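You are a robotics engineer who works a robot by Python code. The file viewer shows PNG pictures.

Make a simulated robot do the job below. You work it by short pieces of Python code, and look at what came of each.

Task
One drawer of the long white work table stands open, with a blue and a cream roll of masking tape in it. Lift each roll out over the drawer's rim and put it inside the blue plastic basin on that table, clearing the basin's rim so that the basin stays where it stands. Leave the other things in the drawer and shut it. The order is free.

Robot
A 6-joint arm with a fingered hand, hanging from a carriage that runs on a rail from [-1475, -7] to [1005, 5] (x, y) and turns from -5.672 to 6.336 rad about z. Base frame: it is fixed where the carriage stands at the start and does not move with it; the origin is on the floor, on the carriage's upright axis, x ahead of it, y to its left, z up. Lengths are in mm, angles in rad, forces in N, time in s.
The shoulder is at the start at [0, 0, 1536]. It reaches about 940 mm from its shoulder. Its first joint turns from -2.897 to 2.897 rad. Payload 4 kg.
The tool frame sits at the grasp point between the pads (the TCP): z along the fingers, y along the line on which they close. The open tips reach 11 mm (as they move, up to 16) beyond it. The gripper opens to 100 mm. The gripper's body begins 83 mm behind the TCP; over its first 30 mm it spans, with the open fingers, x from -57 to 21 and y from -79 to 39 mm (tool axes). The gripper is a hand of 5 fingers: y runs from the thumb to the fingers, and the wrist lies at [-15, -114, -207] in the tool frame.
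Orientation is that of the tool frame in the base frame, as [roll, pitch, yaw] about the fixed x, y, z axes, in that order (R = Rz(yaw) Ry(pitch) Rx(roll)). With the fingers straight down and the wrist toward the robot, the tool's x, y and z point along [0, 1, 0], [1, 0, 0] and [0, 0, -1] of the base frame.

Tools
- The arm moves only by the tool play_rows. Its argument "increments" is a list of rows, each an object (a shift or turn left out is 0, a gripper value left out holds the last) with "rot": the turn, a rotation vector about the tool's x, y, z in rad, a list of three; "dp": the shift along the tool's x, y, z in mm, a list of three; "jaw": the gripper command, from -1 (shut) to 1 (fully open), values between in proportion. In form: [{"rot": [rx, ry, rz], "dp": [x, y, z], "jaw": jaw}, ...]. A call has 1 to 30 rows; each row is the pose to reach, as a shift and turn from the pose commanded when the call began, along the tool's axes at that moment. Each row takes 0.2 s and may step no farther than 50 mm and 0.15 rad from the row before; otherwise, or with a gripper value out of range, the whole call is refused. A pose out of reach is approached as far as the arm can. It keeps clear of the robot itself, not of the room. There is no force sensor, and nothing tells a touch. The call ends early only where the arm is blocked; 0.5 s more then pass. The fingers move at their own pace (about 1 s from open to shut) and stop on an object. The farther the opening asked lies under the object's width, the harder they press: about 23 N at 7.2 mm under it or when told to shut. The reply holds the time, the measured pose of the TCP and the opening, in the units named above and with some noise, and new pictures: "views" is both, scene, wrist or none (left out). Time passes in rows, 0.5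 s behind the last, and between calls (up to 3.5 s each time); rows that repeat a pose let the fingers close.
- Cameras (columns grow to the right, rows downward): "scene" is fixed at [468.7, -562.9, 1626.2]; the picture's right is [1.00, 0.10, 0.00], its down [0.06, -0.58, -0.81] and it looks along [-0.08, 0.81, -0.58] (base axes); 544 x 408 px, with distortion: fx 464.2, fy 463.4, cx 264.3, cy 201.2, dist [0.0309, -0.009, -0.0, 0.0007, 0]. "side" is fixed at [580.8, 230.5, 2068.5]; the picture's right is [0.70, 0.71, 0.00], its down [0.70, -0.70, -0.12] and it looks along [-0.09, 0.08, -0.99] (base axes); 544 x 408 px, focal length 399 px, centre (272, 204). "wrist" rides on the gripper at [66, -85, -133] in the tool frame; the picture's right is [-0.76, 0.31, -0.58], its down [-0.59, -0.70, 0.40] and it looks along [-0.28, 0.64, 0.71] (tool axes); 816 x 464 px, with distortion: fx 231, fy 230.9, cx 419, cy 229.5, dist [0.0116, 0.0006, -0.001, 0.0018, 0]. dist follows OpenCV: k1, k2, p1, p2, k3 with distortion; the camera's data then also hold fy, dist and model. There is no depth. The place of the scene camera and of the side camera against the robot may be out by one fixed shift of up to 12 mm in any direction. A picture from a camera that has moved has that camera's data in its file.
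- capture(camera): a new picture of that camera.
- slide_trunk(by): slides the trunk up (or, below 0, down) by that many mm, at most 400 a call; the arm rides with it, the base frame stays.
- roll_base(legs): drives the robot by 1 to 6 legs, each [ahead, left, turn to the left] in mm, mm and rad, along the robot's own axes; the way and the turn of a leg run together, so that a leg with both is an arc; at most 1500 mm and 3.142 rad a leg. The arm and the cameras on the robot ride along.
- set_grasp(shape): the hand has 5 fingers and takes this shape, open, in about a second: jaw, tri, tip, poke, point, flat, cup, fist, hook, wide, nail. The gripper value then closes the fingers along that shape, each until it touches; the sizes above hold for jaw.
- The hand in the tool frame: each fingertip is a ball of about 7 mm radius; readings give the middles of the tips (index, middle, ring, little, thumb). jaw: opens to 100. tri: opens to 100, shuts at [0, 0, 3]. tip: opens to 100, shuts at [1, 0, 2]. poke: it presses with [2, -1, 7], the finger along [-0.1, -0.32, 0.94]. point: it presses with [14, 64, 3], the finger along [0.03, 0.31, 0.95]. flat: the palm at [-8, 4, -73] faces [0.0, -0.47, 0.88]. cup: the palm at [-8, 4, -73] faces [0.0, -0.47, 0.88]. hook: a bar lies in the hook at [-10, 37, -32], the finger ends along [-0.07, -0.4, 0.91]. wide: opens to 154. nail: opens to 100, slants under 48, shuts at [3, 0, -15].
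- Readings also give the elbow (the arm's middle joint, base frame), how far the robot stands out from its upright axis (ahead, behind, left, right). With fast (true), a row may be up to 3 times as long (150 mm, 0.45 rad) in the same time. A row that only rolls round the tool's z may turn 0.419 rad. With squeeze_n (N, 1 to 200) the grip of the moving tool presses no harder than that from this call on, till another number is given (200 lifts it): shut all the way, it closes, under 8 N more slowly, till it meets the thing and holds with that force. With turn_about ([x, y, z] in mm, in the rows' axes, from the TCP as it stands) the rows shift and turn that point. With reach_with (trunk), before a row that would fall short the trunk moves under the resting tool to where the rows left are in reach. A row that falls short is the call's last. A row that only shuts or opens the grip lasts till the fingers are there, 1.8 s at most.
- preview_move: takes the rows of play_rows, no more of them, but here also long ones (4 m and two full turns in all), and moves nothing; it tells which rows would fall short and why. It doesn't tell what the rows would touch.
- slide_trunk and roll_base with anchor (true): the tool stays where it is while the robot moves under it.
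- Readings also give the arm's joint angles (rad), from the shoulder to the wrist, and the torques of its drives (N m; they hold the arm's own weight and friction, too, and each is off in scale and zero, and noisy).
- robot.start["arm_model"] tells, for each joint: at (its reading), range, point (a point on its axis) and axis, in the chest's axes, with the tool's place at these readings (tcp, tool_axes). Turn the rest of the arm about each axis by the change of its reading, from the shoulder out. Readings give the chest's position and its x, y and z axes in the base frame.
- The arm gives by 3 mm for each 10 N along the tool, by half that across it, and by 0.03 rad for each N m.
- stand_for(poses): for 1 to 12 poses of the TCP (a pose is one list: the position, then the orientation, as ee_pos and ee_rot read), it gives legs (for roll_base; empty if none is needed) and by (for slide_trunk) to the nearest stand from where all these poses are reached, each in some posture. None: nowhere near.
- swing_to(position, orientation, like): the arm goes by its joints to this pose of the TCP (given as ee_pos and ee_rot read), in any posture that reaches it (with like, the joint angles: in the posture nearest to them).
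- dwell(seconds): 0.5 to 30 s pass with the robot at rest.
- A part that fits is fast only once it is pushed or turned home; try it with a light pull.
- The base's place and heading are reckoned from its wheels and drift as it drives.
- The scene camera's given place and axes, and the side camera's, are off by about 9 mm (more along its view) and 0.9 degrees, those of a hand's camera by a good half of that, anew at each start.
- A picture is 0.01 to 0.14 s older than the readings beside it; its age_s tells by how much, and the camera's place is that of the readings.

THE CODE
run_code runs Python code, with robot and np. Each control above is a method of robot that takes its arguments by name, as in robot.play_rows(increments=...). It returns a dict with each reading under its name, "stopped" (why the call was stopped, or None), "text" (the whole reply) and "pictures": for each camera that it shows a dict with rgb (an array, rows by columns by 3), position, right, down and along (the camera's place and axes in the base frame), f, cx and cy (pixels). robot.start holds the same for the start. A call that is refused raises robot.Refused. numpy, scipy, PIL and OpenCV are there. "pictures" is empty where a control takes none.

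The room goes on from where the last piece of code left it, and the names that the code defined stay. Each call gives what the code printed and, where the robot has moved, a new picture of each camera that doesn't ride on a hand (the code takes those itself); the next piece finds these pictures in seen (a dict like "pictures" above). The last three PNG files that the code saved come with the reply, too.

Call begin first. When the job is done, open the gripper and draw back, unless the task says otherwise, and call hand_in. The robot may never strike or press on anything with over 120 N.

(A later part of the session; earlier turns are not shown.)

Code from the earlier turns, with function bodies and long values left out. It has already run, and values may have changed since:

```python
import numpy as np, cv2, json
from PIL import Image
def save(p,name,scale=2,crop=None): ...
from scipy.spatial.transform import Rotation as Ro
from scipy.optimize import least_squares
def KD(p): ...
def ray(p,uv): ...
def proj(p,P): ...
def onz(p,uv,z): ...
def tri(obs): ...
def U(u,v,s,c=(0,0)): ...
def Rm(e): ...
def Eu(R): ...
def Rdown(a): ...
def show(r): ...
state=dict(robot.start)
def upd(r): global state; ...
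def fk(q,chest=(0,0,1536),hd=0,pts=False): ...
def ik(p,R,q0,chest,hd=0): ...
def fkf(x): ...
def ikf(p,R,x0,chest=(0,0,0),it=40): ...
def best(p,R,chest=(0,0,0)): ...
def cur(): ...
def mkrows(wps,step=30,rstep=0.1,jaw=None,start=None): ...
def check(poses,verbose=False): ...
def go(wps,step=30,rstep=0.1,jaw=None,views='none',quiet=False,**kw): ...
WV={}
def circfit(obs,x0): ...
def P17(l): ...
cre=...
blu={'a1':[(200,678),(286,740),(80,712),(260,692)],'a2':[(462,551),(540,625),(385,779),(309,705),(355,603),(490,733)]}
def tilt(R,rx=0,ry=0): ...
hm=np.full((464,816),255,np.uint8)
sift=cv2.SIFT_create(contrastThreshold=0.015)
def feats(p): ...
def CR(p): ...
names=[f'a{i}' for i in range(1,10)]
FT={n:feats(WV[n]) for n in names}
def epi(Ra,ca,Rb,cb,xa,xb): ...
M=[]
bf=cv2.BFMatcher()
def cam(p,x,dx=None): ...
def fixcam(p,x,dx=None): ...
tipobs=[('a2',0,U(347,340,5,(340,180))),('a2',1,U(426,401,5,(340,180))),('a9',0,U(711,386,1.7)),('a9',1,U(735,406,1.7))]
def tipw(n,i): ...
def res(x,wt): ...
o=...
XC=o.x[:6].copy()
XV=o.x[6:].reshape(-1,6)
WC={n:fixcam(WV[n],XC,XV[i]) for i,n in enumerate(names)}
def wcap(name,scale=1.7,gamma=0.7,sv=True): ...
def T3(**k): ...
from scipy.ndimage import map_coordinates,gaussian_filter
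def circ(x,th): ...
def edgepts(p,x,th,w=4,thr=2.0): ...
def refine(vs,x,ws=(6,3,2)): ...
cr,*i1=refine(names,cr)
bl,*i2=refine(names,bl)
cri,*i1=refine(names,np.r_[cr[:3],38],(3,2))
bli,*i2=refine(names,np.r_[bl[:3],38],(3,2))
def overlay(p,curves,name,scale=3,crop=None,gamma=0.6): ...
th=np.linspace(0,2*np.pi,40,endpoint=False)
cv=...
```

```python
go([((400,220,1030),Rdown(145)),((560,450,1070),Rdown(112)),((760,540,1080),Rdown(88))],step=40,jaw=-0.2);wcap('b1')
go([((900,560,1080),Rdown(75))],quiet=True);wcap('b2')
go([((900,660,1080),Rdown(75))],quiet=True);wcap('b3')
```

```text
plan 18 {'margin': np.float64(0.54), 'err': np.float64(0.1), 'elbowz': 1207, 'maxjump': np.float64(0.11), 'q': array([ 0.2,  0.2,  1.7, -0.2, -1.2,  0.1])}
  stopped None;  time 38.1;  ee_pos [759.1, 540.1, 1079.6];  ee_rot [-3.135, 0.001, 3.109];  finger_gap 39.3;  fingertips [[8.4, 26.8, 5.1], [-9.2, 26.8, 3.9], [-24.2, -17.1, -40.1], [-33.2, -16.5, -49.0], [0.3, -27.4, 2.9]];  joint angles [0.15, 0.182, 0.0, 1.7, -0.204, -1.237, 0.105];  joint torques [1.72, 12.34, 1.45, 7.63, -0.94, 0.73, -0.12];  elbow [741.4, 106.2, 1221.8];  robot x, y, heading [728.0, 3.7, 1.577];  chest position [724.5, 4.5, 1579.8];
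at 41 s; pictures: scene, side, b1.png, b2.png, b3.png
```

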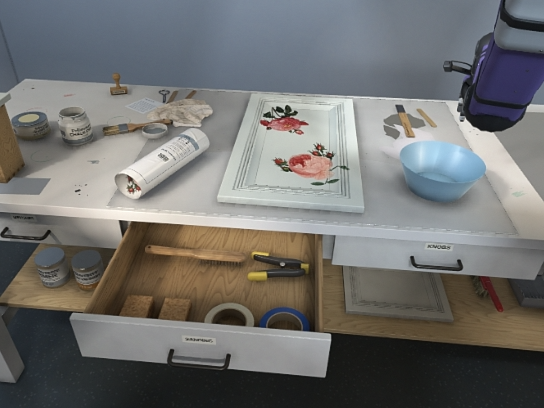

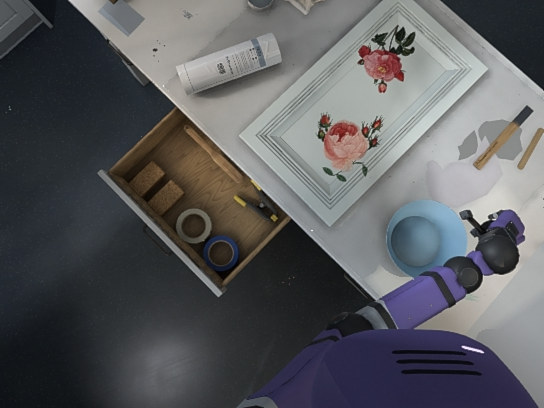

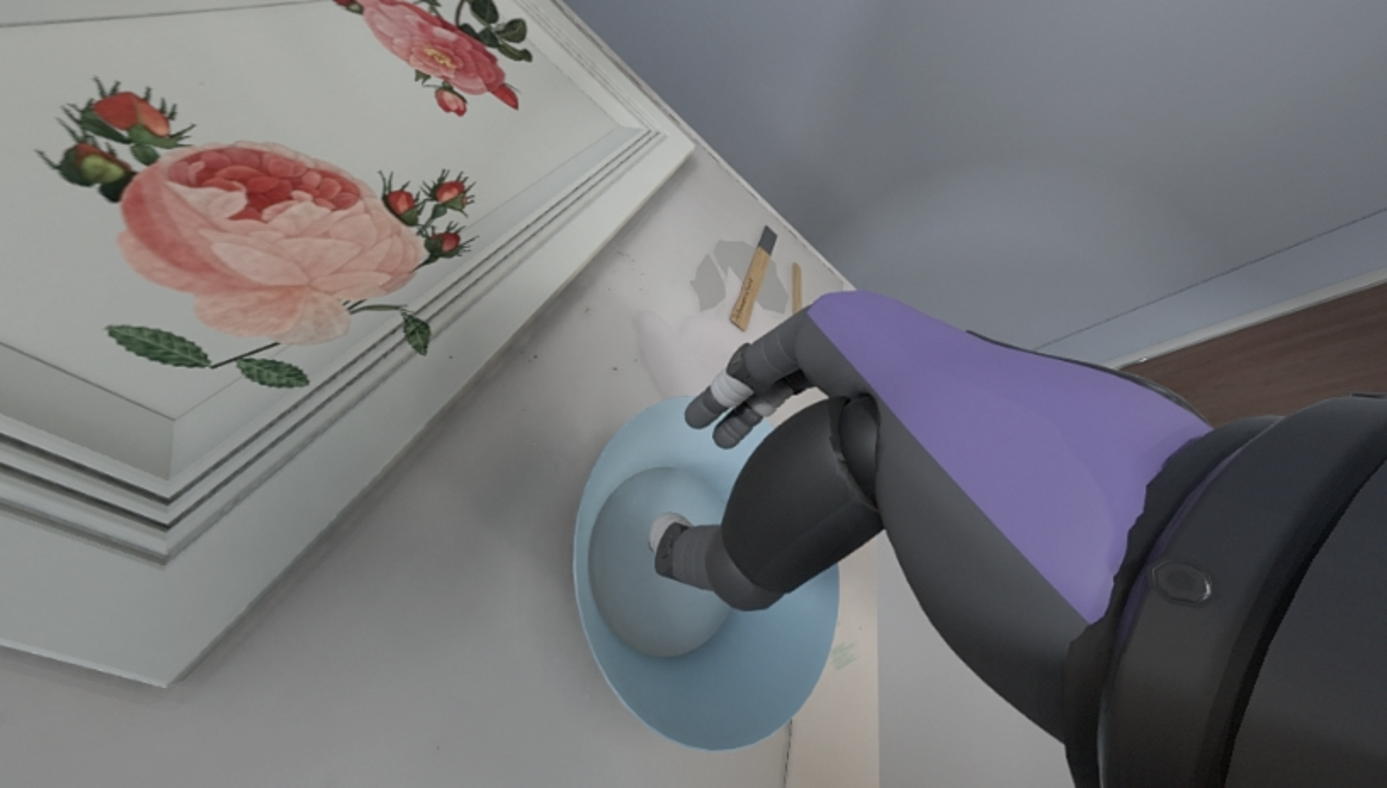

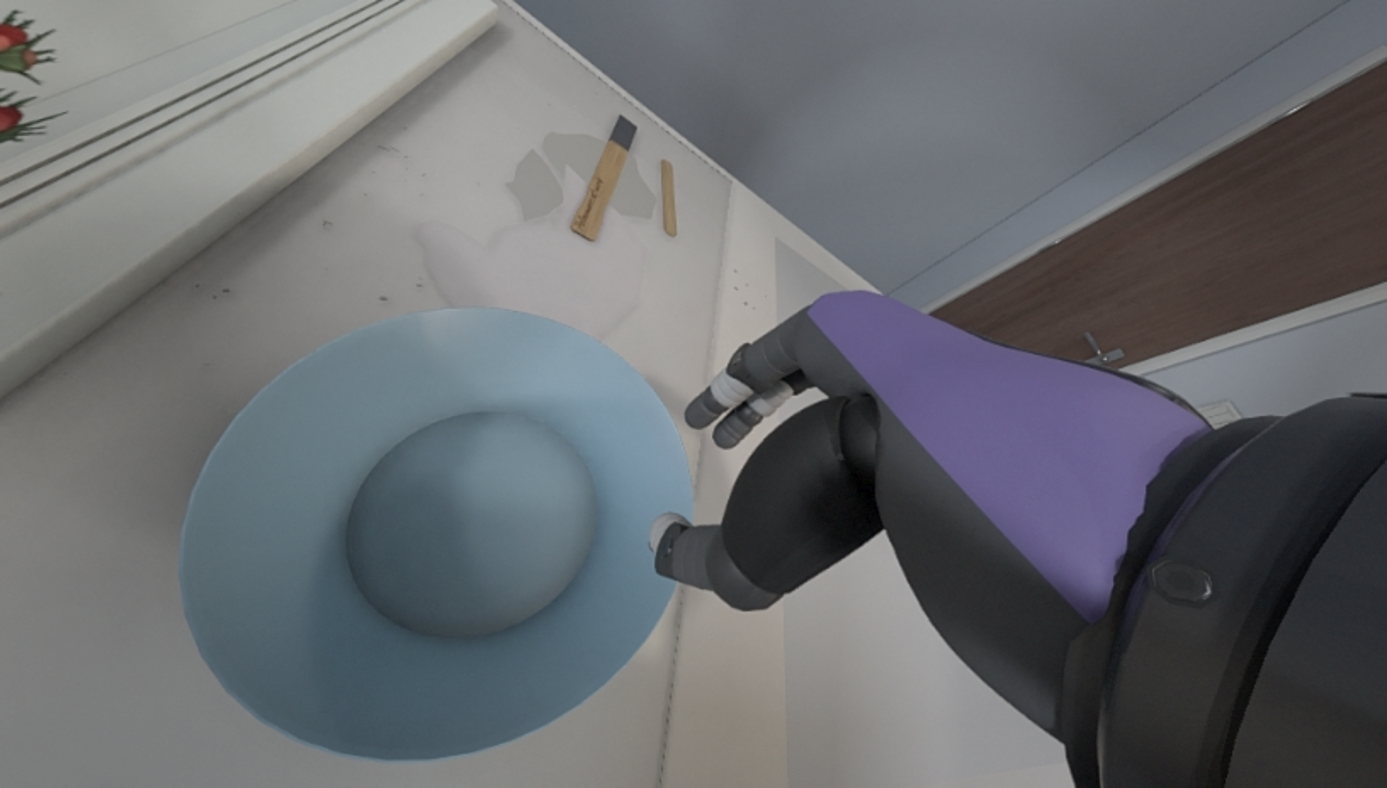

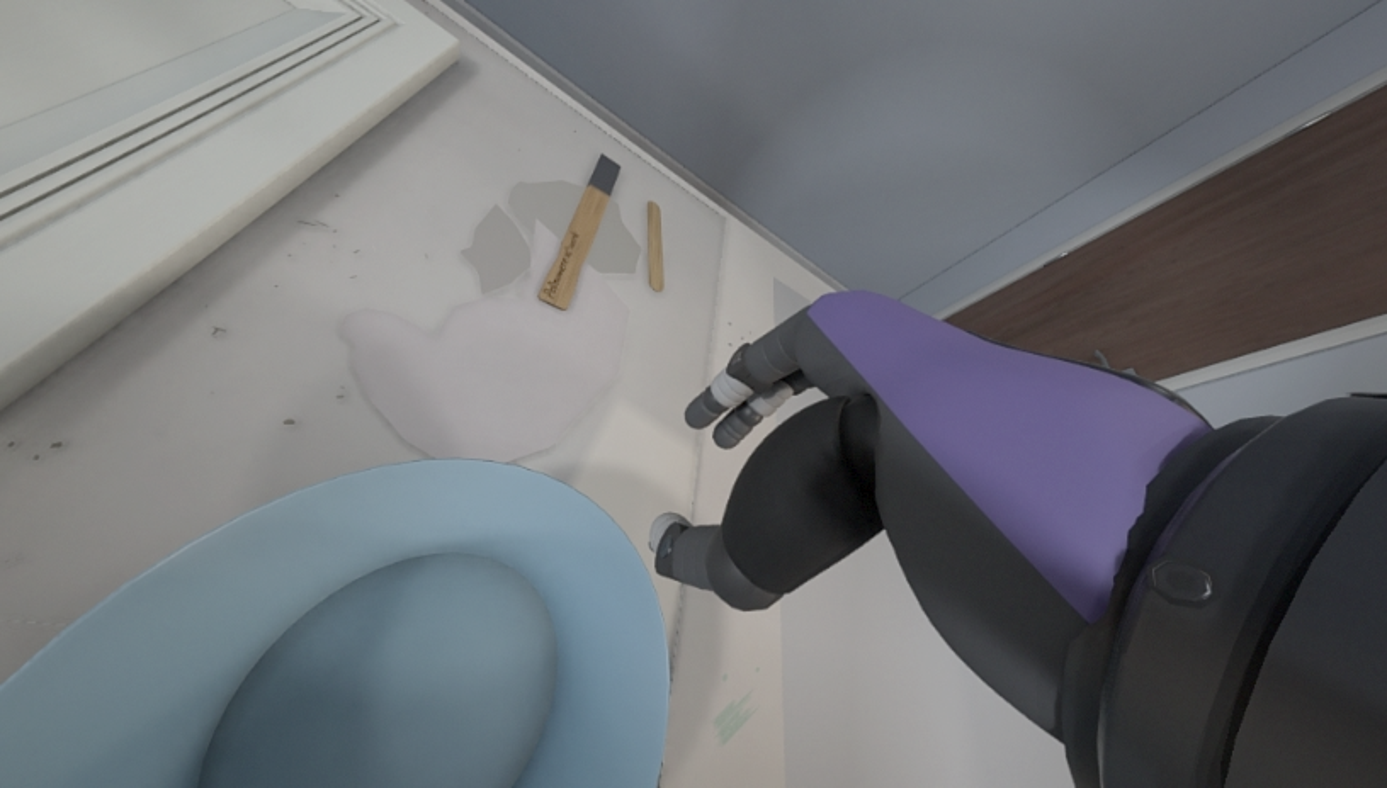

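```python
rim={'b1':[(573,560),(720,750),(838,600),(620,432),(620,700)],'b2':[(180,570),(470,307),(410,761),(693,490),(280,375),(620,670)],'b3':[(460,458),(668,680),(150,570),(600,505)]}
bot={'b1':[(589,565),(665,657),(668,467)],'b2':[(346,540),(490,411),(598,515),(455,637)],'b3':[(450,553),(556,660),(215,735),(520,780)]}
RIM=circfit([(WC[k],P17(v)) for k,v in rim.items()],[840,560,985,105])[0];BOT=circfit([(WC[k],P17(v)) for k,v in bot.items()],[840,560,900,70])[0]
print(RIM,BOT)
RIM,*i1=refine(['b1','b2','b3'],RIM,(4,2));BOT,*i2=refine(['b1','b2','b3'],BOT,(4,2));print(RIM,i1,BOT,i2)
print('spot',T3(b1=(531,357),b2=(226,291),b3=(56,445)),T3(b1=(614,368),b2=(383,298),b3=(290,422)))
def gp(c,az,z,rr=46.5): 
    a=np.radians(az);return np.array([c[0]+rr*np.cos(a),c[1]+rr*np.sin(a),z])
AZ=125
go([((760,520,1070),Rdown(88)),((560,420,1050),Rdown(110)),(gp(bl,AZ,1000),Rdown(AZ))],step=40)
go([(gp(bl,AZ,850),Rdown(AZ))],jaw=-0.1);p=wcap('c1')
print(refine(['c1'],bl,(3,2)))
```

```text
[848.5 563.1 981.3 110.7] [848.3 562.  901.8  73.2]
[847.7 562.4 983.  110.1] [103, np.float64(0.30971468558790605)] [848.1 562.4 899.2  73.9] [120, np.float64(0.28037614853408854)]
spot (array([661.4, 653.3, 889.7]), [0.9, 1.0, 0.5]) (array([725.5, 689.8, 893.5]), [0.1, 0.2, 0.2])
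plan 19 {'margin': np.float64(0.43), 'err': np.float64(0.0), 'elbowz': 1207, 'maxjump': np.float64(0.18), 'q': array([-1.5, -0.3,  2. ,  1. , -1. , -0.1])}
  stopped None;  time 45.0;  ee_pos [432.7, 164.6, 997.2];  ee_rot [3.136, 0.006, -2.53];  finger_gap 39.3;  fingertips [[8.4, 26.8, 5.1], [-9.2, 26.8, 3.9], [-24.2, -17.1, -40.1], [-33.2, -16.5, -49.0], [0.3, -27.4, 2.9]];  joint angles [-1.525, -0.302, 0.0, 1.965, 1.033, -0.972, -0.14];  joint torques [1.8, 2.68, 1.85, 6.35, -1.04, 0.76, -0.23];  elbow [799.2, 1.4, 1216.0];  robot x, y, heading [728.0, 3.7, 1.577];  chest position [724.5, 4.5, 1579.8];
plan 5 {'margin': np.float64(0.57), 'err': np.float64(0.1), 'elbowz': 1211, 'maxjump': np.float64(0.15), 'q': array([-1.4, -0.2,  1.4,  0.6, -0.6,  0.3])}
  stopped None;  time 46.4;  ee_pos [431.1, 166.4, 851.6];  ee_rot [-3.139, -0.005, -2.532];  finger_gap 43.5;  fingertips [[8.7, 29.0, 4.4], [-8.8, 28.9, 4.5], [-24.2, -17.1, -40.1], [-33.2, -16.5, -49.0], [0.0, -30.0, 2.9]];  joint angles [-1.395, -0.246, 0.0, 1.438, 0.546, -0.627, 0.337];  joint torques [1.58, 3.03, 1.36, 6.18, -0.42, 0.79, -0.22];  elbow [779.2, -8.7, 1211.1];  robot x, y, heading [728.0, 3.7, 1.577];  chest position [724.6, 4.5, 1579.9];
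(array([425.1,  66. , 987.6,   0. ]), 41, np.float64(5.067010723742787e-08))
at 46 s; pictures: scene, side, c1.png
```

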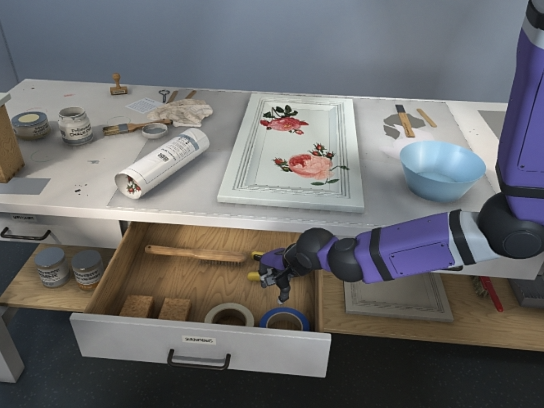

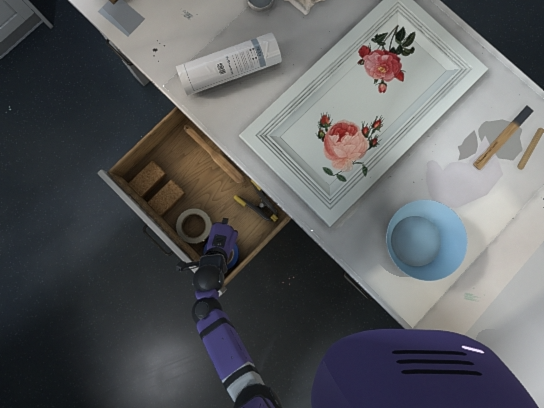

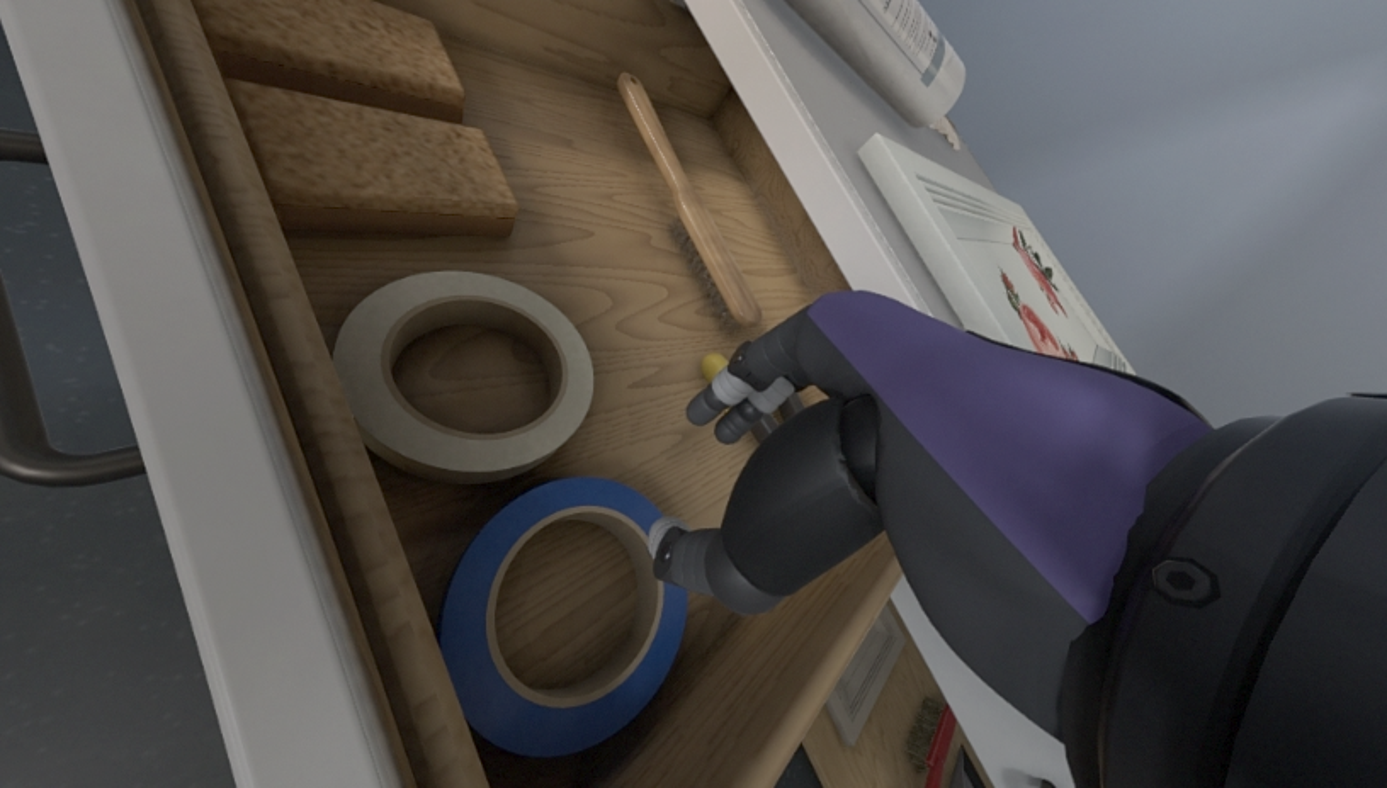

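```python
print(refine(['c1','a2','a3'],bl,(3,2)))
go([(gp(bl,AZ,805),Rdown(AZ))],step=15);p=wcap('c2',sv=False)
overlay(p,[(circ(c,th),(255,0,0)) for c in (cr,bl)],'c2.png',2.5,(150,100,650,464))
```

```text
(array([458.8, 127.7, 783.7,  55.8]), 97, np.float64(0.22711934791824007))
plan 4 {'margin': np.float64(0.92), 'err': np.float64(0.0), 'elbowz': 1208, 'maxjump': np.float64(0.06), 'q': array([-1.4, -0.2,  1.2,  0.5, -0.5,  0.4])}
  stopped None;  time 47.6;  ee_pos [430.9, 165.5, 803.9];  ee_rot [-3.139, -0.005, -2.532];  finger_gap 43.5;  fingertips [[8.7, 29.0, 4.4], [-8.8, 28.9, 4.5], [-24.2, -17.1, -40.1], [-33.2, -16.5, -49.0], [0.0, -30.0, 2.9]];  joint angles [-1.377, -0.176, 0.0, 1.204, 0.487, -0.48, 0.424];  joint torques [1.44, 4.0, 1.45, 5.99, -0.29, 0.76, -0.18];  elbow [749.7, -0.7, 1207.9];  robot x, y, heading [728.0, 3.7, 1.577];  chest position [724.5, 4.5, 1579.8];
at 48 s; pictures: scene, side, c2.png
```

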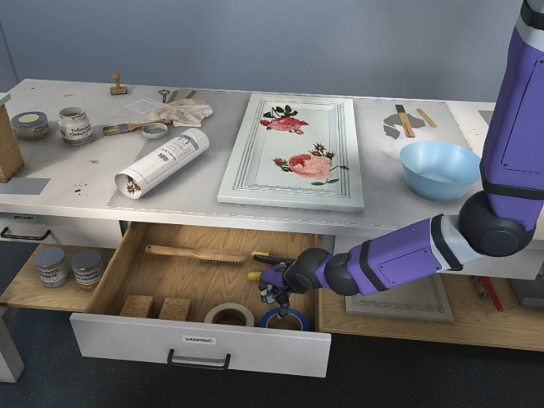

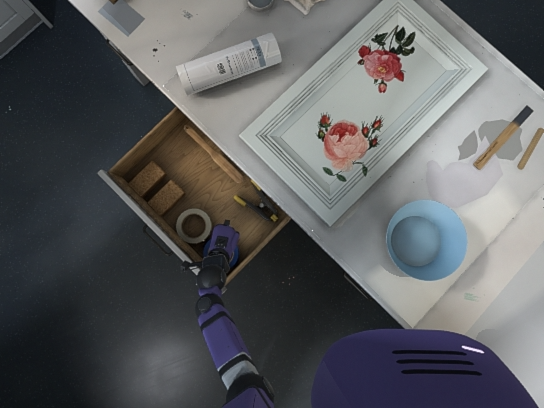

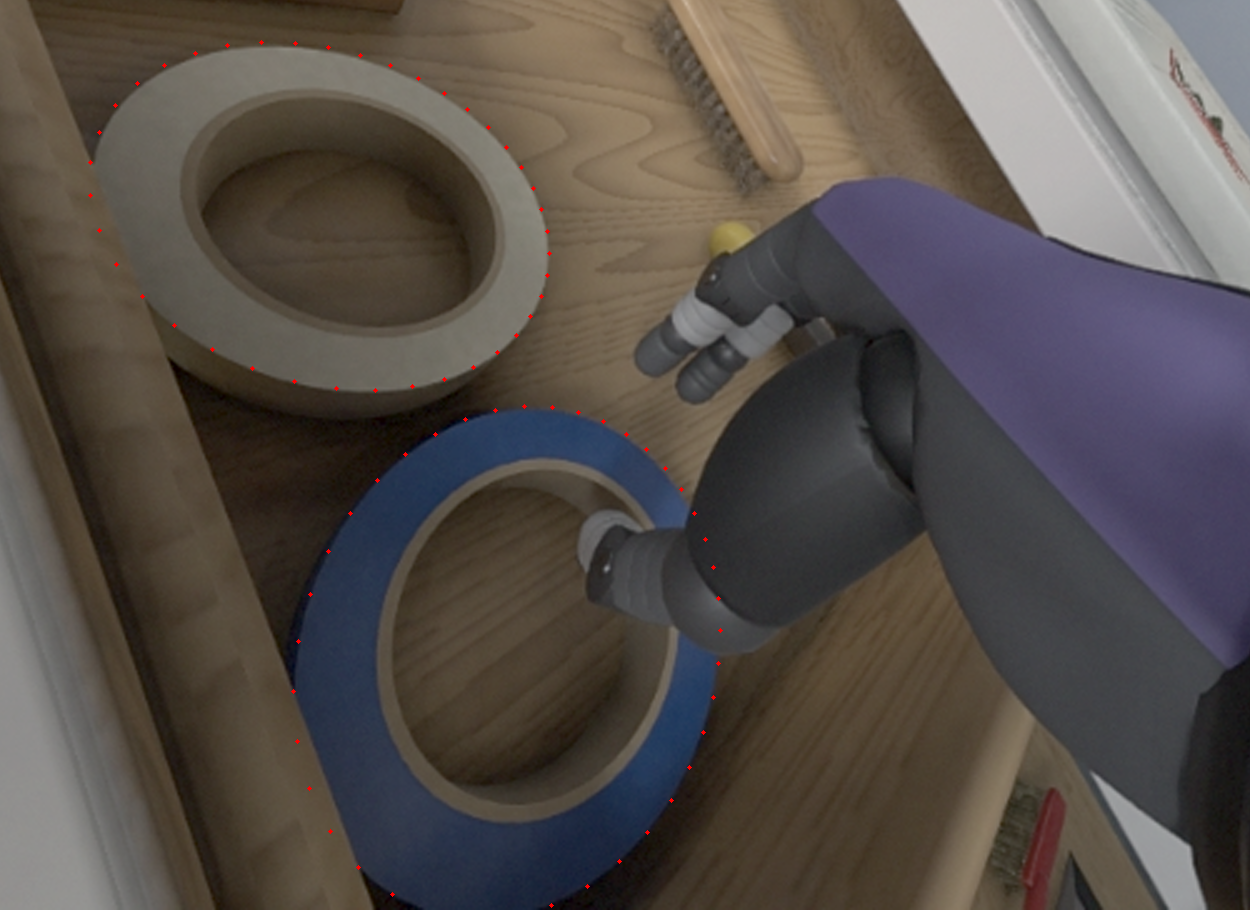

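```python
go([(gp(bl,AZ,775.5),Rdown(AZ))],step=10);p=wcap('c3',sv=False)
q=upd(robot.play_rows(increments=[{'jaw':j} for j in (-0.3,-0.45,-0.6,-0.75,-1,-1)]));show(q)
p=wcap('c4',sv=False)
overlay(WC['c3'],[(circ(c,th),(255,0,0)) for c in (cr,bl)],'c3.png',2.5,(150,100,650,464))
overlay(p,[(circ(c,th),(255,0,0)) for c in (cr,bl)],'c4.png',2.5,(150,100,650,464))
```

```text
plan 3 {'margin': np.float64(0.98), 'err': np.float64(0.3), 'elbowz': 1207, 'maxjump': np.float64(0.06), 'q': array([-1.4, -0.1,  1. ,  0.5, -0.4,  0.5])}
  stopped None;  time 48.6;  ee_pos [433.0, 165.5, 776.2];  ee_rot [3.141, 0.008, -2.53];  finger_gap 43.5;  fingertips [[8.7, 29.0, 4.4], [-8.8, 28.9, 4.5], [-24.2, -17.1, -40.1], [-33.2, -16.5, -49.0], [0.0, -30.0, 2.9]];  joint angles [-1.382, -0.113, 0.0, 1.031, 0.476, -0.384, 0.471];  joint torques [1.95, 4.46, 1.98, 4.89, -0.26, 0.67, -0.26];  elbow [730.7, 2.8, 1204.9];  robot x, y, heading [728.0, 3.7, 1.577];  chest position [724.5, 4.5, 1579.8];
  stopped None;  time 51.3;  ee_pos [432.6, 165.8, 776.7];  ee_rot [3.139, 0.008, -2.531];  finger_gap 11.6;  fingertips [[9.0, 12.3, 2.5], [-8.4, 13.1, 2.1], [-22.9, -19.0, -52.8], [-31.7, -17.4, -62.4], [0.7, -10.8, 1.1]];  joint angles [-1.382, -0.113, 0.0, 1.033, 0.476, -0.384, 0.469];  joint torques [1.36, 3.65, 1.87, 4.28, -0.28, 0.51, -0.25];  elbow [730.7, 2.8, 1204.9];  robot x, y, heading [728.0, 3.7, 1.577];  chest position [724.4, 4.5, 1579.9];
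at 51 s; pictures: scene, side, c3.png, c4.png
```

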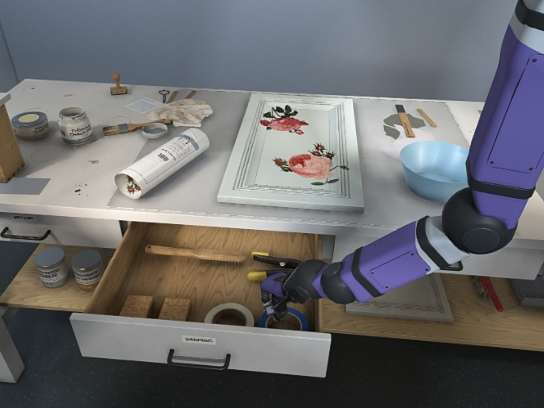

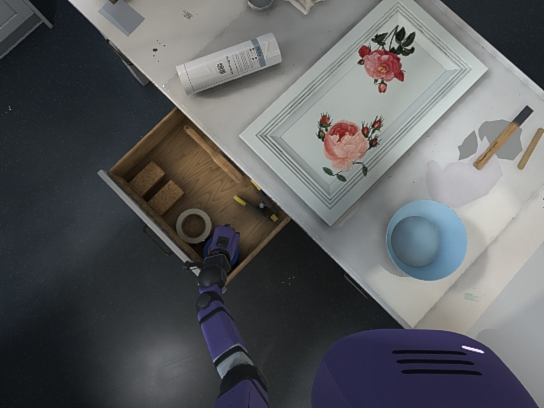

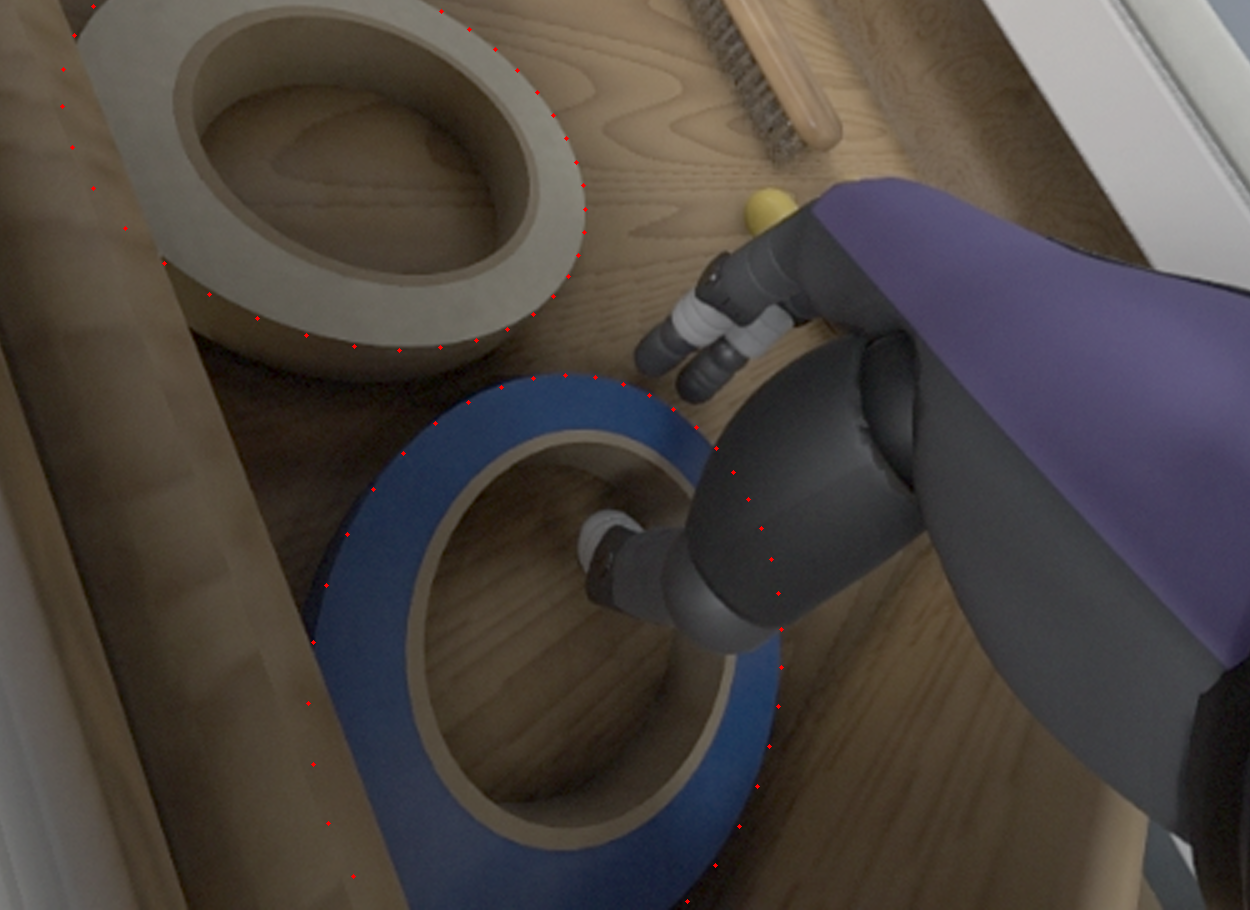

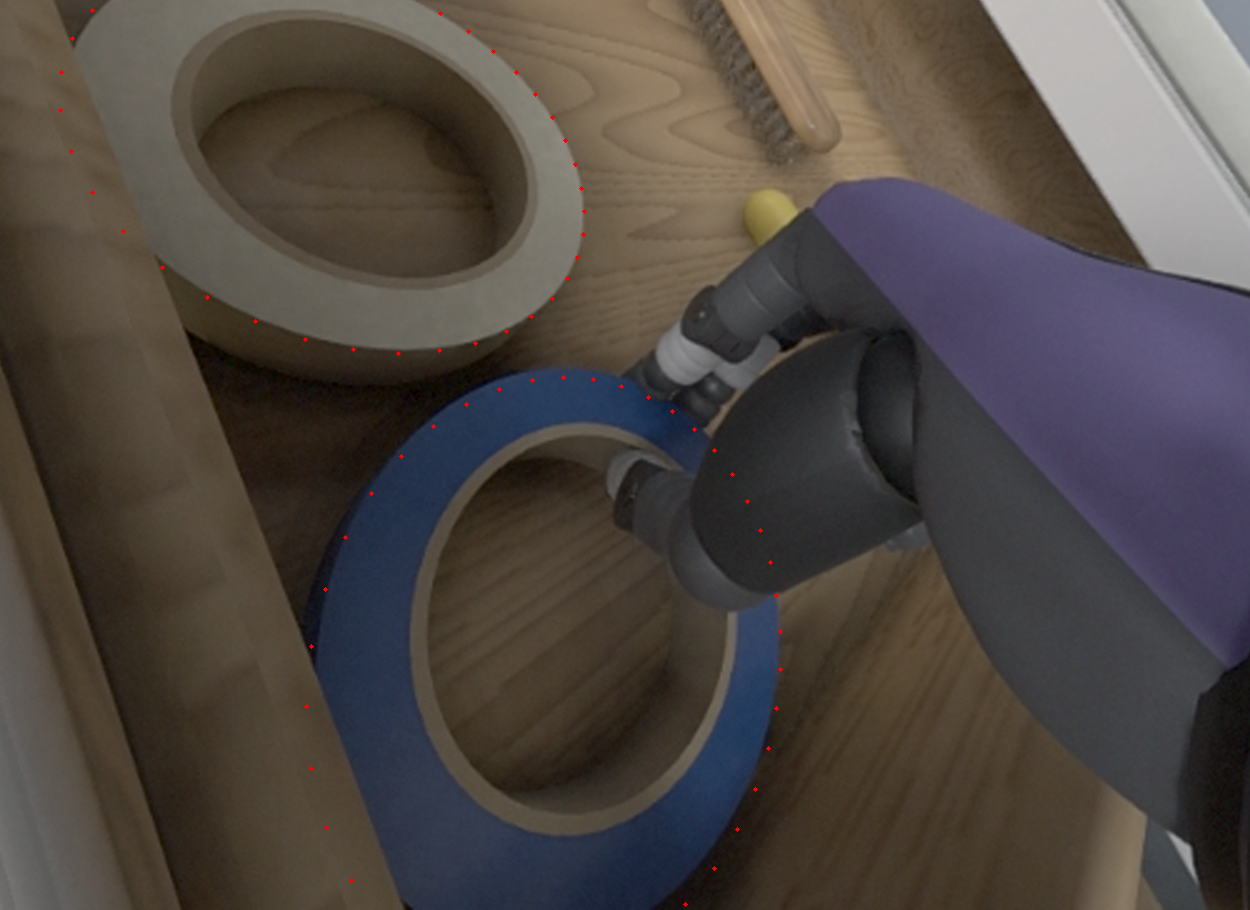

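```python
g0=gp(bl,AZ,775.5)
go([(g0+[0,2,12],Rdown(AZ)),(g0+[-4,14,40],Rdown(AZ))],step=7);p=wcap('c5',sv=False)
def heldcirc(tc=(0,-46.5,-8.5),r_=56):
    pp,R=cur();L=circ([tc[0],tc[1],tc[2],r_],th);return L@R.T+pp
overlay(p,[(heldcirc(),(255,0,0))],'c5.png',2.5,(150,100,650,464))
```

```text
plan 7 {'margin': np.float64(0.97), 'err': np.float64(0.1), 'elbowz': 1207, 'maxjump': np.float64(0.04), 'q': array([-1.3, -0.2,  1.3,  0.5, -0.5,  0.4])}
  stopped None;  time 53.1;  ee_pos [427.7, 181.0, 814.5];  ee_rot [-3.14, -0.005, -2.529];  finger_gap 11.0;  fingertips [[9.0, 12.3, 2.5], [-8.4, 13.1, 2.1], [-23.3, -19.5, -55.0], [-31.7, -17.4, -62.4], [0.5, -12.2, 0.5]];  joint angles [-1.309, -0.176, 0.0, 1.248, 0.454, -0.503, 0.365];  joint torques [1.61, 4.65, 1.51, 5.66, -0.33, 0.8, -0.26];  elbow [752.5, -2.9, 1207.3];  robot x, y, heading [728.0, 3.7, 1.577];  chest position [724.5, 4.5, 1579.8];
at 53 s; pictures: scene, side, c5.png
```

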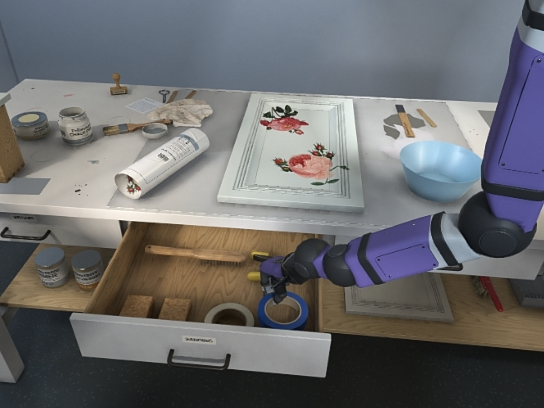

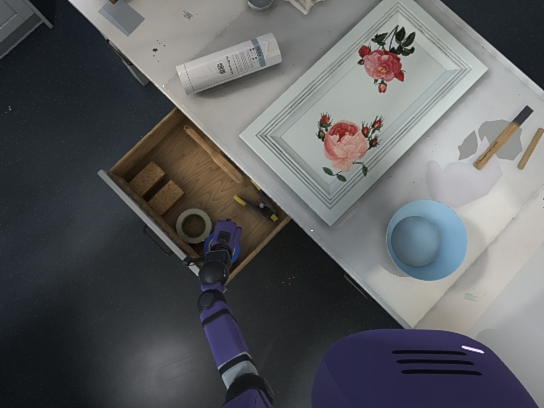

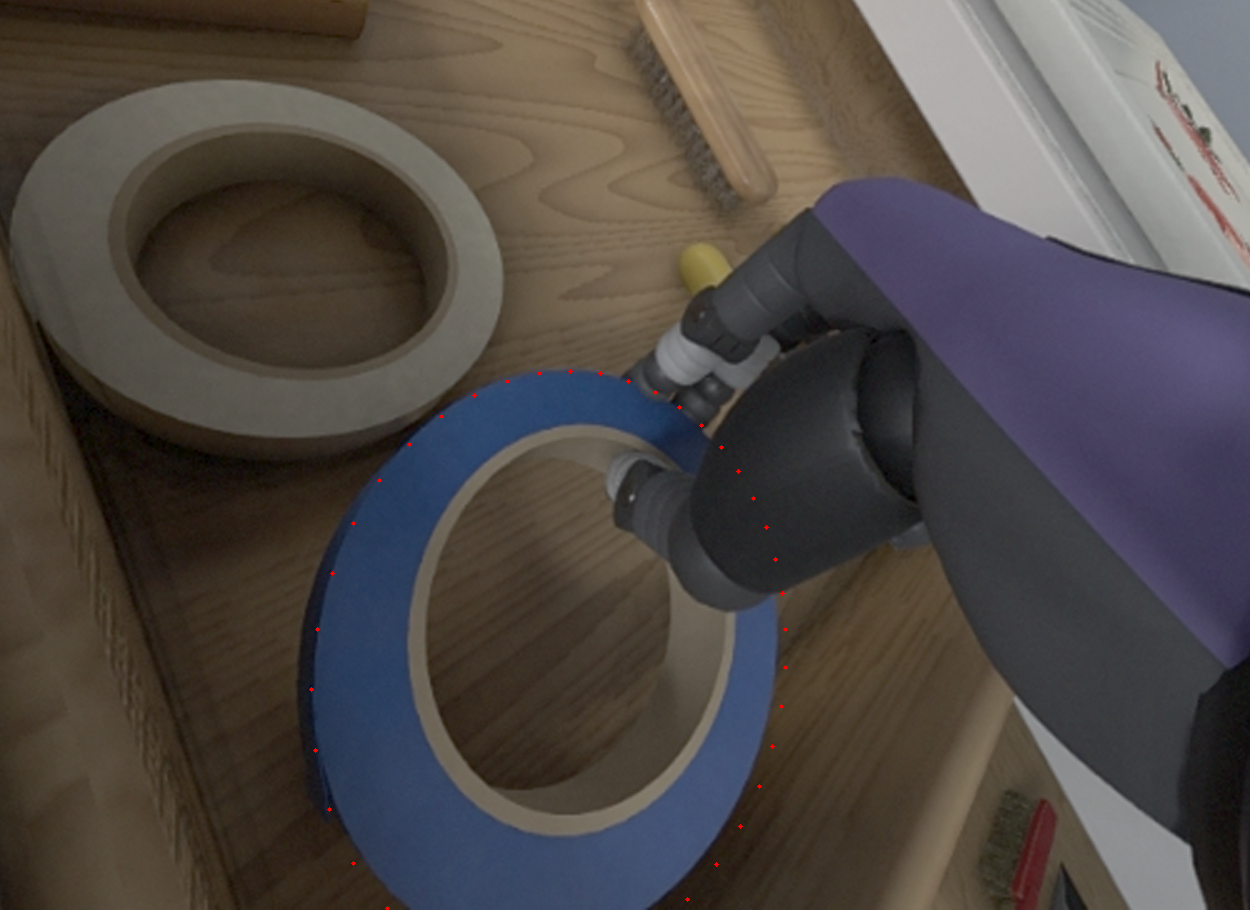

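```python
go([(g0+[-4,25,130],Rdown(AZ)),((440,230,1010),Rdown(AZ))],step=20)
BC=np.array([848,562.4]);BAZ=80
go([((560,420,1050),Rdown(110)),((740,540,1055),Rdown(90)),(gp(BC,BAZ,1050,32),Rdown(BAZ))],step=25);p=wcap('d1',sv=False)
overlay(p,[(heldcirc(),(255,0,0)),(circ(RIM,th),(0,255,0)),(circ(BOT,th),(0,255,0))],'d1.png',2.5,(150,100,650,464))
```

```text
plan 11 {'margin': np.float64(0.58), 'err': np.float64(0.0), 'elbowz': 1209, 'maxjump': np.float64(0.09), 'q': array([-1.2, -0.3,  2. ,  0.7, -1. , -0.1])}
  stopped None;  time 55.7;  ee_pos [439.9, 229.7, 1010.8];  ee_rot [-3.14, -0.005, -2.529];  finger_gap 11.1;  fingertips [[10.0, 11.5, 2.6], [-8.4, 13.1, 2.1], [-23.3, -19.5, -55.0], [-31.7, -17.4, -62.4], [0.5, -12.2, 0.5]];  joint angles [-1.155, -0.284, 0.0, 1.99, 0.653, -1.038, -0.126];  joint torques [1.07, 4.46, 1.59, 6.98, -0.97, 0.85, -0.25];  elbow [787.0, -25.2, 1213.7];  robot x, y, heading [728.0, 3.7, 1.577];  chest position [724.5, 4.4, 1579.8];
plan 25 {'margin': np.float64(0.55), 'err': np.float64(0.0), 'elbowz': 1207, 'maxjump': np.float64(0.1), 'q': array([ 0.3,  0.3,  1.4, -0.1, -1.1,  0. ])}
  stopped None;  time 61.1;  ee_pos [855.9, 592.8, 1052.4];  ee_rot [3.14, 0.002, 2.969];  finger_gap 11.6;  fingertips [[9.4, 11.7, 3.2], [-9.5, 12.5, 1.7], [-23.3, -19.5, -55.0], [-31.7, -17.4, -62.4], [1.9, -11.9, 0.7]];  joint angles [0.283, 0.344, 0.0, 1.389, -0.133, -1.08, 0.033];  joint torques [1.3, 16.04, 1.61, 8.16, -0.71, 1.0, -0.27];  elbow [768.5, 157.2, 1241.7];  robot x, y, heading [728.0, 3.7, 1.577];  chest position [724.5, 4.4, 1579.8];
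at 61 s; pictures: scene, side, d1.png
```

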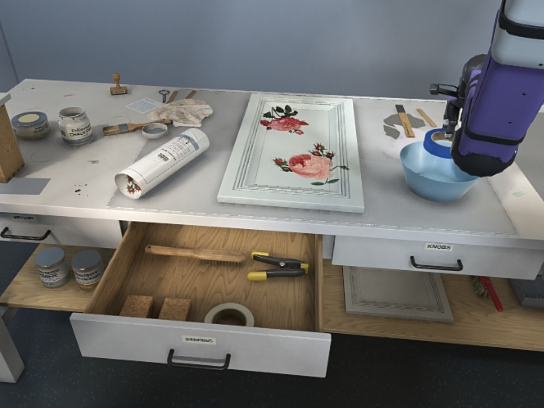

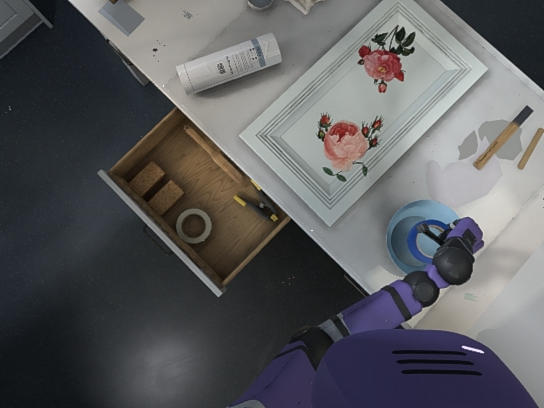

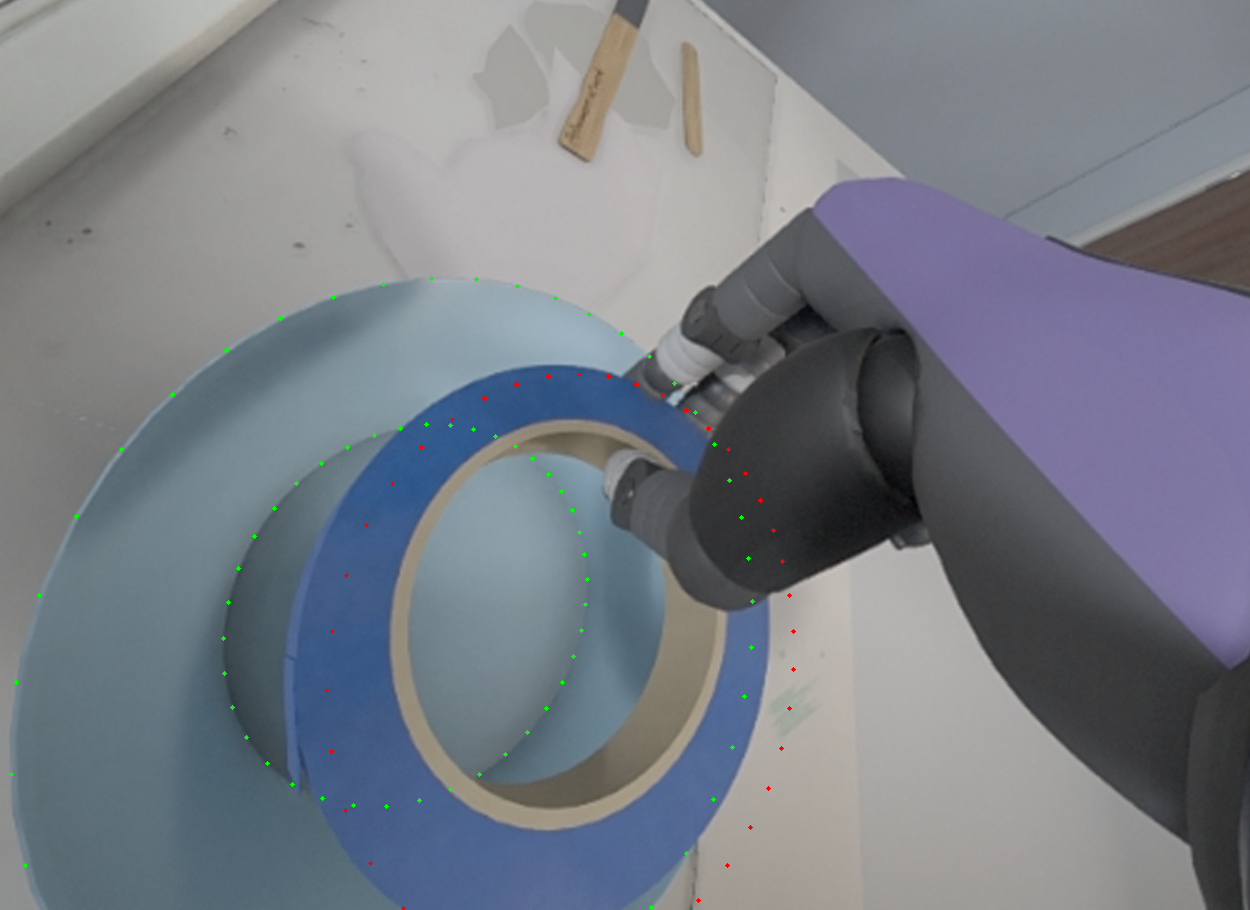

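```python
q=upd(robot.dwell(seconds=0.5));show(q);p=wcap('d1',sv=False)
def toolcam(p):
    pp,R=np.array(p['state']['ee_pos']),Rm(p['state']['ee_rot']);q=dict(p)
    q.update(position=R.T@(p['position']-pp),right=R.T@p['right'],down=R.T@p['down'],along=R.T@p['along']);return q
for n in ['c3','c4','c5','d1']: print(toolcam(WC[n])['position'])
TC=toolcam(WC['d1'])
def ringpts(x,r_,th,dz=0):
    return (np.c_[r_*np.cos(th),r_*np.sin(th),np.full(len(th),dz)]@Ro.from_rotvec([x[3]/100,x[4]/100,0]).as_matrix().T)+x[:3]
def heldfit(rgb,x,ws=(12,8,5,3,2)):
    im=gaussian_filter((255*(rgb/255.)**0.6),(0.7,0.7,0));x=np.array(x,float)
    t2=np.radians(np.r_[-150:75:4.])
    for w in ws:
        obs=[]
        for r_ in (56,38):
            ww=w if r_==56 else min(w,2.5)
            if r_==38 and w>3: continue
            a=proj(TC,ringpts(x,r_,t2));n=proj(TC,ringpts(x,r_+1,t2))-a;n/=np.linalg.norm(n,axis=1)[:,None]
            ss=np.arange(-ww,ww+.01,.25)
            for t_,c,d in zip(t2,a,n):
                if c[1]>455: continue
                P=c+ss[:,None]*d;v=np.array([map_coordinates(im[...,k],[P[:,1],P[:,0]],order=1) for k in range(3)])
                g=np.linalg.norm(v[:,4:]-v[:,:-4],axis=0);k=g.argmax()
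                if g[k]>3 and 0<k<len(g)-1: obs.append((r_,t_,P[k+2],d))
        rr=np.array([o_[0] for o_ in obs]);tt=np.array([o_[1] for o_ in obs]);PP=np.array([o_[2] for o_ in obs]);NN=np.array([o_[3] for o_ in obs])
        f=lambda x:np.r_[np.sum((proj(TC,ringpts(x,rr,tt))-PP)*NN,1),x[3:]/10]
        oo=least_squares(f,x,loss='cauchy',f_scale=0.7);x=oo.x
    return x,np.median(np.abs(oo.fun))
for n in ['c5','d1']:
    hx,e=heldfit(WV[n]['rgb'],[2,-46.5,-8.5,0,0]);print(n,hx,e)
t=dict(TC);t['rgb']=p['rgb'];overlay(t,[(ringpts(hx,56,th),(255,0,0)),(ringpts(hx,38,th),(255,0,0)),(ringpts(hx,38,th,25),(0,255,0))],'d1.png',2.5,(150,100,650,464))
```

```text
stopped None;  time 61.6;  ee_pos [852.4, 592.4, 1052.3];  ee_rot [3.137, 0.002, 2.971];  finger_gap 11.6;  fingertips [[9.4, 11.7, 3.2], [-9.5, 12.5, 1.7], [-23.3, -19.5, -55.0], [-31.7, -17.4, -62.4], [1.9, -11.9, 0.7]];  joint angles [0.279, 0.342, 0.0, 1.391, -0.129, -1.08, 0.03];  joint torques [1.26, 15.71, 1.4, 7.54, -0.69, 0.9, -0.18];  elbow [769.7, 160.1, 1244.8];  robot x, y, heading [728.0, 3.7, 1.577];  chest position [724.5, 4.4, 1579.8];
[  63.6  -77.7 -134.8]
[  63.5  -77.6 -134.8]
[  63.   -79.6 -135.1]
[  63.1  -79.4 -134.5]
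c5 [  0.5 -44.2  -4.6  -0.6   1.1] 0.2023584578959461
d1 [  3.6 -44.3  -3.3  -2.8  -1.1] 0.15957199700245875
at 62 s; pictures: scene, side, d1.png
```

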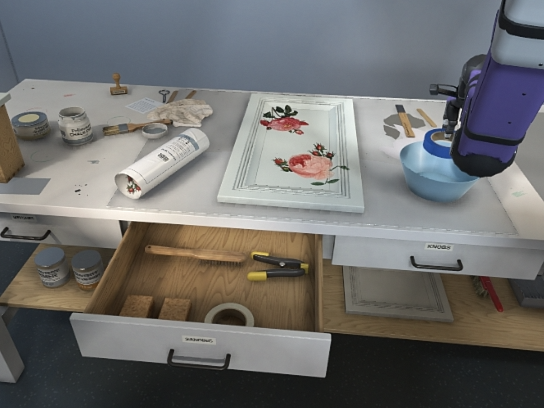

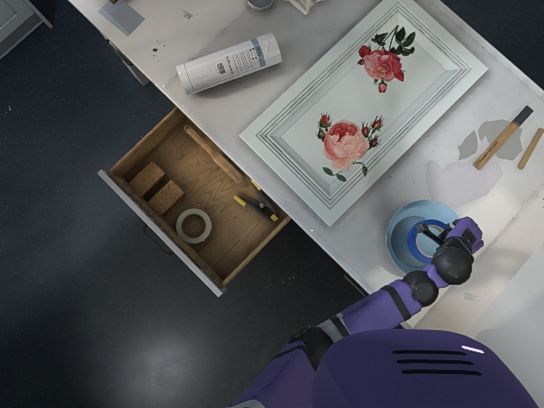

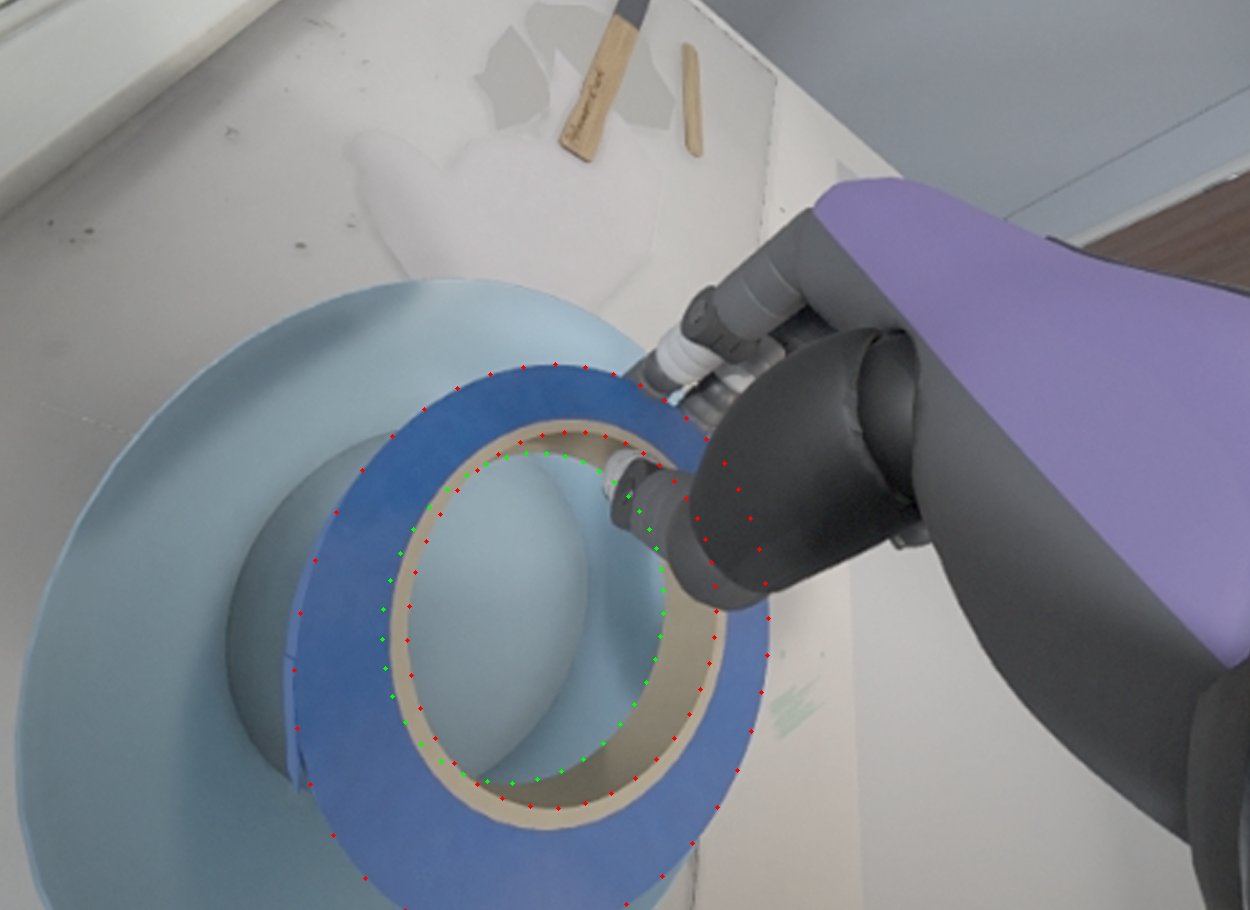

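```python
go([(gp(BC,BAZ,942,31),Rdown(BAZ))],step=12);q=upd(robot.dwell(seconds=0.5));p=wcap('d2',sv=False)
hx,e=heldfit(p['rgb'],hx,(5,3,2));print(hx,e)
pp,R=cur();B=ringpts(hx,56,th,25)@R.T+pp;print('bottom z',B[:,2].min(),B[:,2].max(),'max r',np.linalg.norm(B[:,:2]-BC,axis=1).max())
overlay(p,[(circ(RIM,th),(0,255,0)),(circ(BOT,th),(0,255,0))],'d2.png',2,(50,30,700,464))
save(robot.capture(camera='side')['pictures']['side'],'sd.png',7,(370,180,500,300))
```

```text
plan 10 {'margin': np.float64(0.95), 'err': np.float64(0.3), 'elbowz': 1242, 'maxjump': np.float64(0.05), 'q': array([ 0.3,  0.4,  1. , -0.1, -0.7, -0. ])}
  stopped None;  time 64.1;  ee_pos [854.1, 594.3, 941.3];  ee_rot [3.137, 0.002, 2.961];  finger_gap 13.8;  fingertips [[7.1, 13.1, 3.1], [-8.8, 12.3, 1.6], [-23.3, -19.5, -55.0], [-31.7, -17.4, -62.4], [0.5, -11.4, 0.8]];  joint angles [0.271, 0.393, 0.0, 0.972, -0.066, -0.716, -0.026];  joint torques [2.51, 17.22, 1.33, 7.25, -0.81, 0.96, -0.31];  elbow [773.2, 171.5, 1251.0];  robot x, y, heading [728.0, 3.7, 1.577];  chest position [724.5, 4.5, 1579.8];
[  3.9 -44.   -4.7  -0.5  -0.7] 0.14009991288973284
bottom z 920.4886187265039 922.0011652347474 max r 67.83310261285703
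at 65 s; pictures: scene, side, d2.png, sd.png
```

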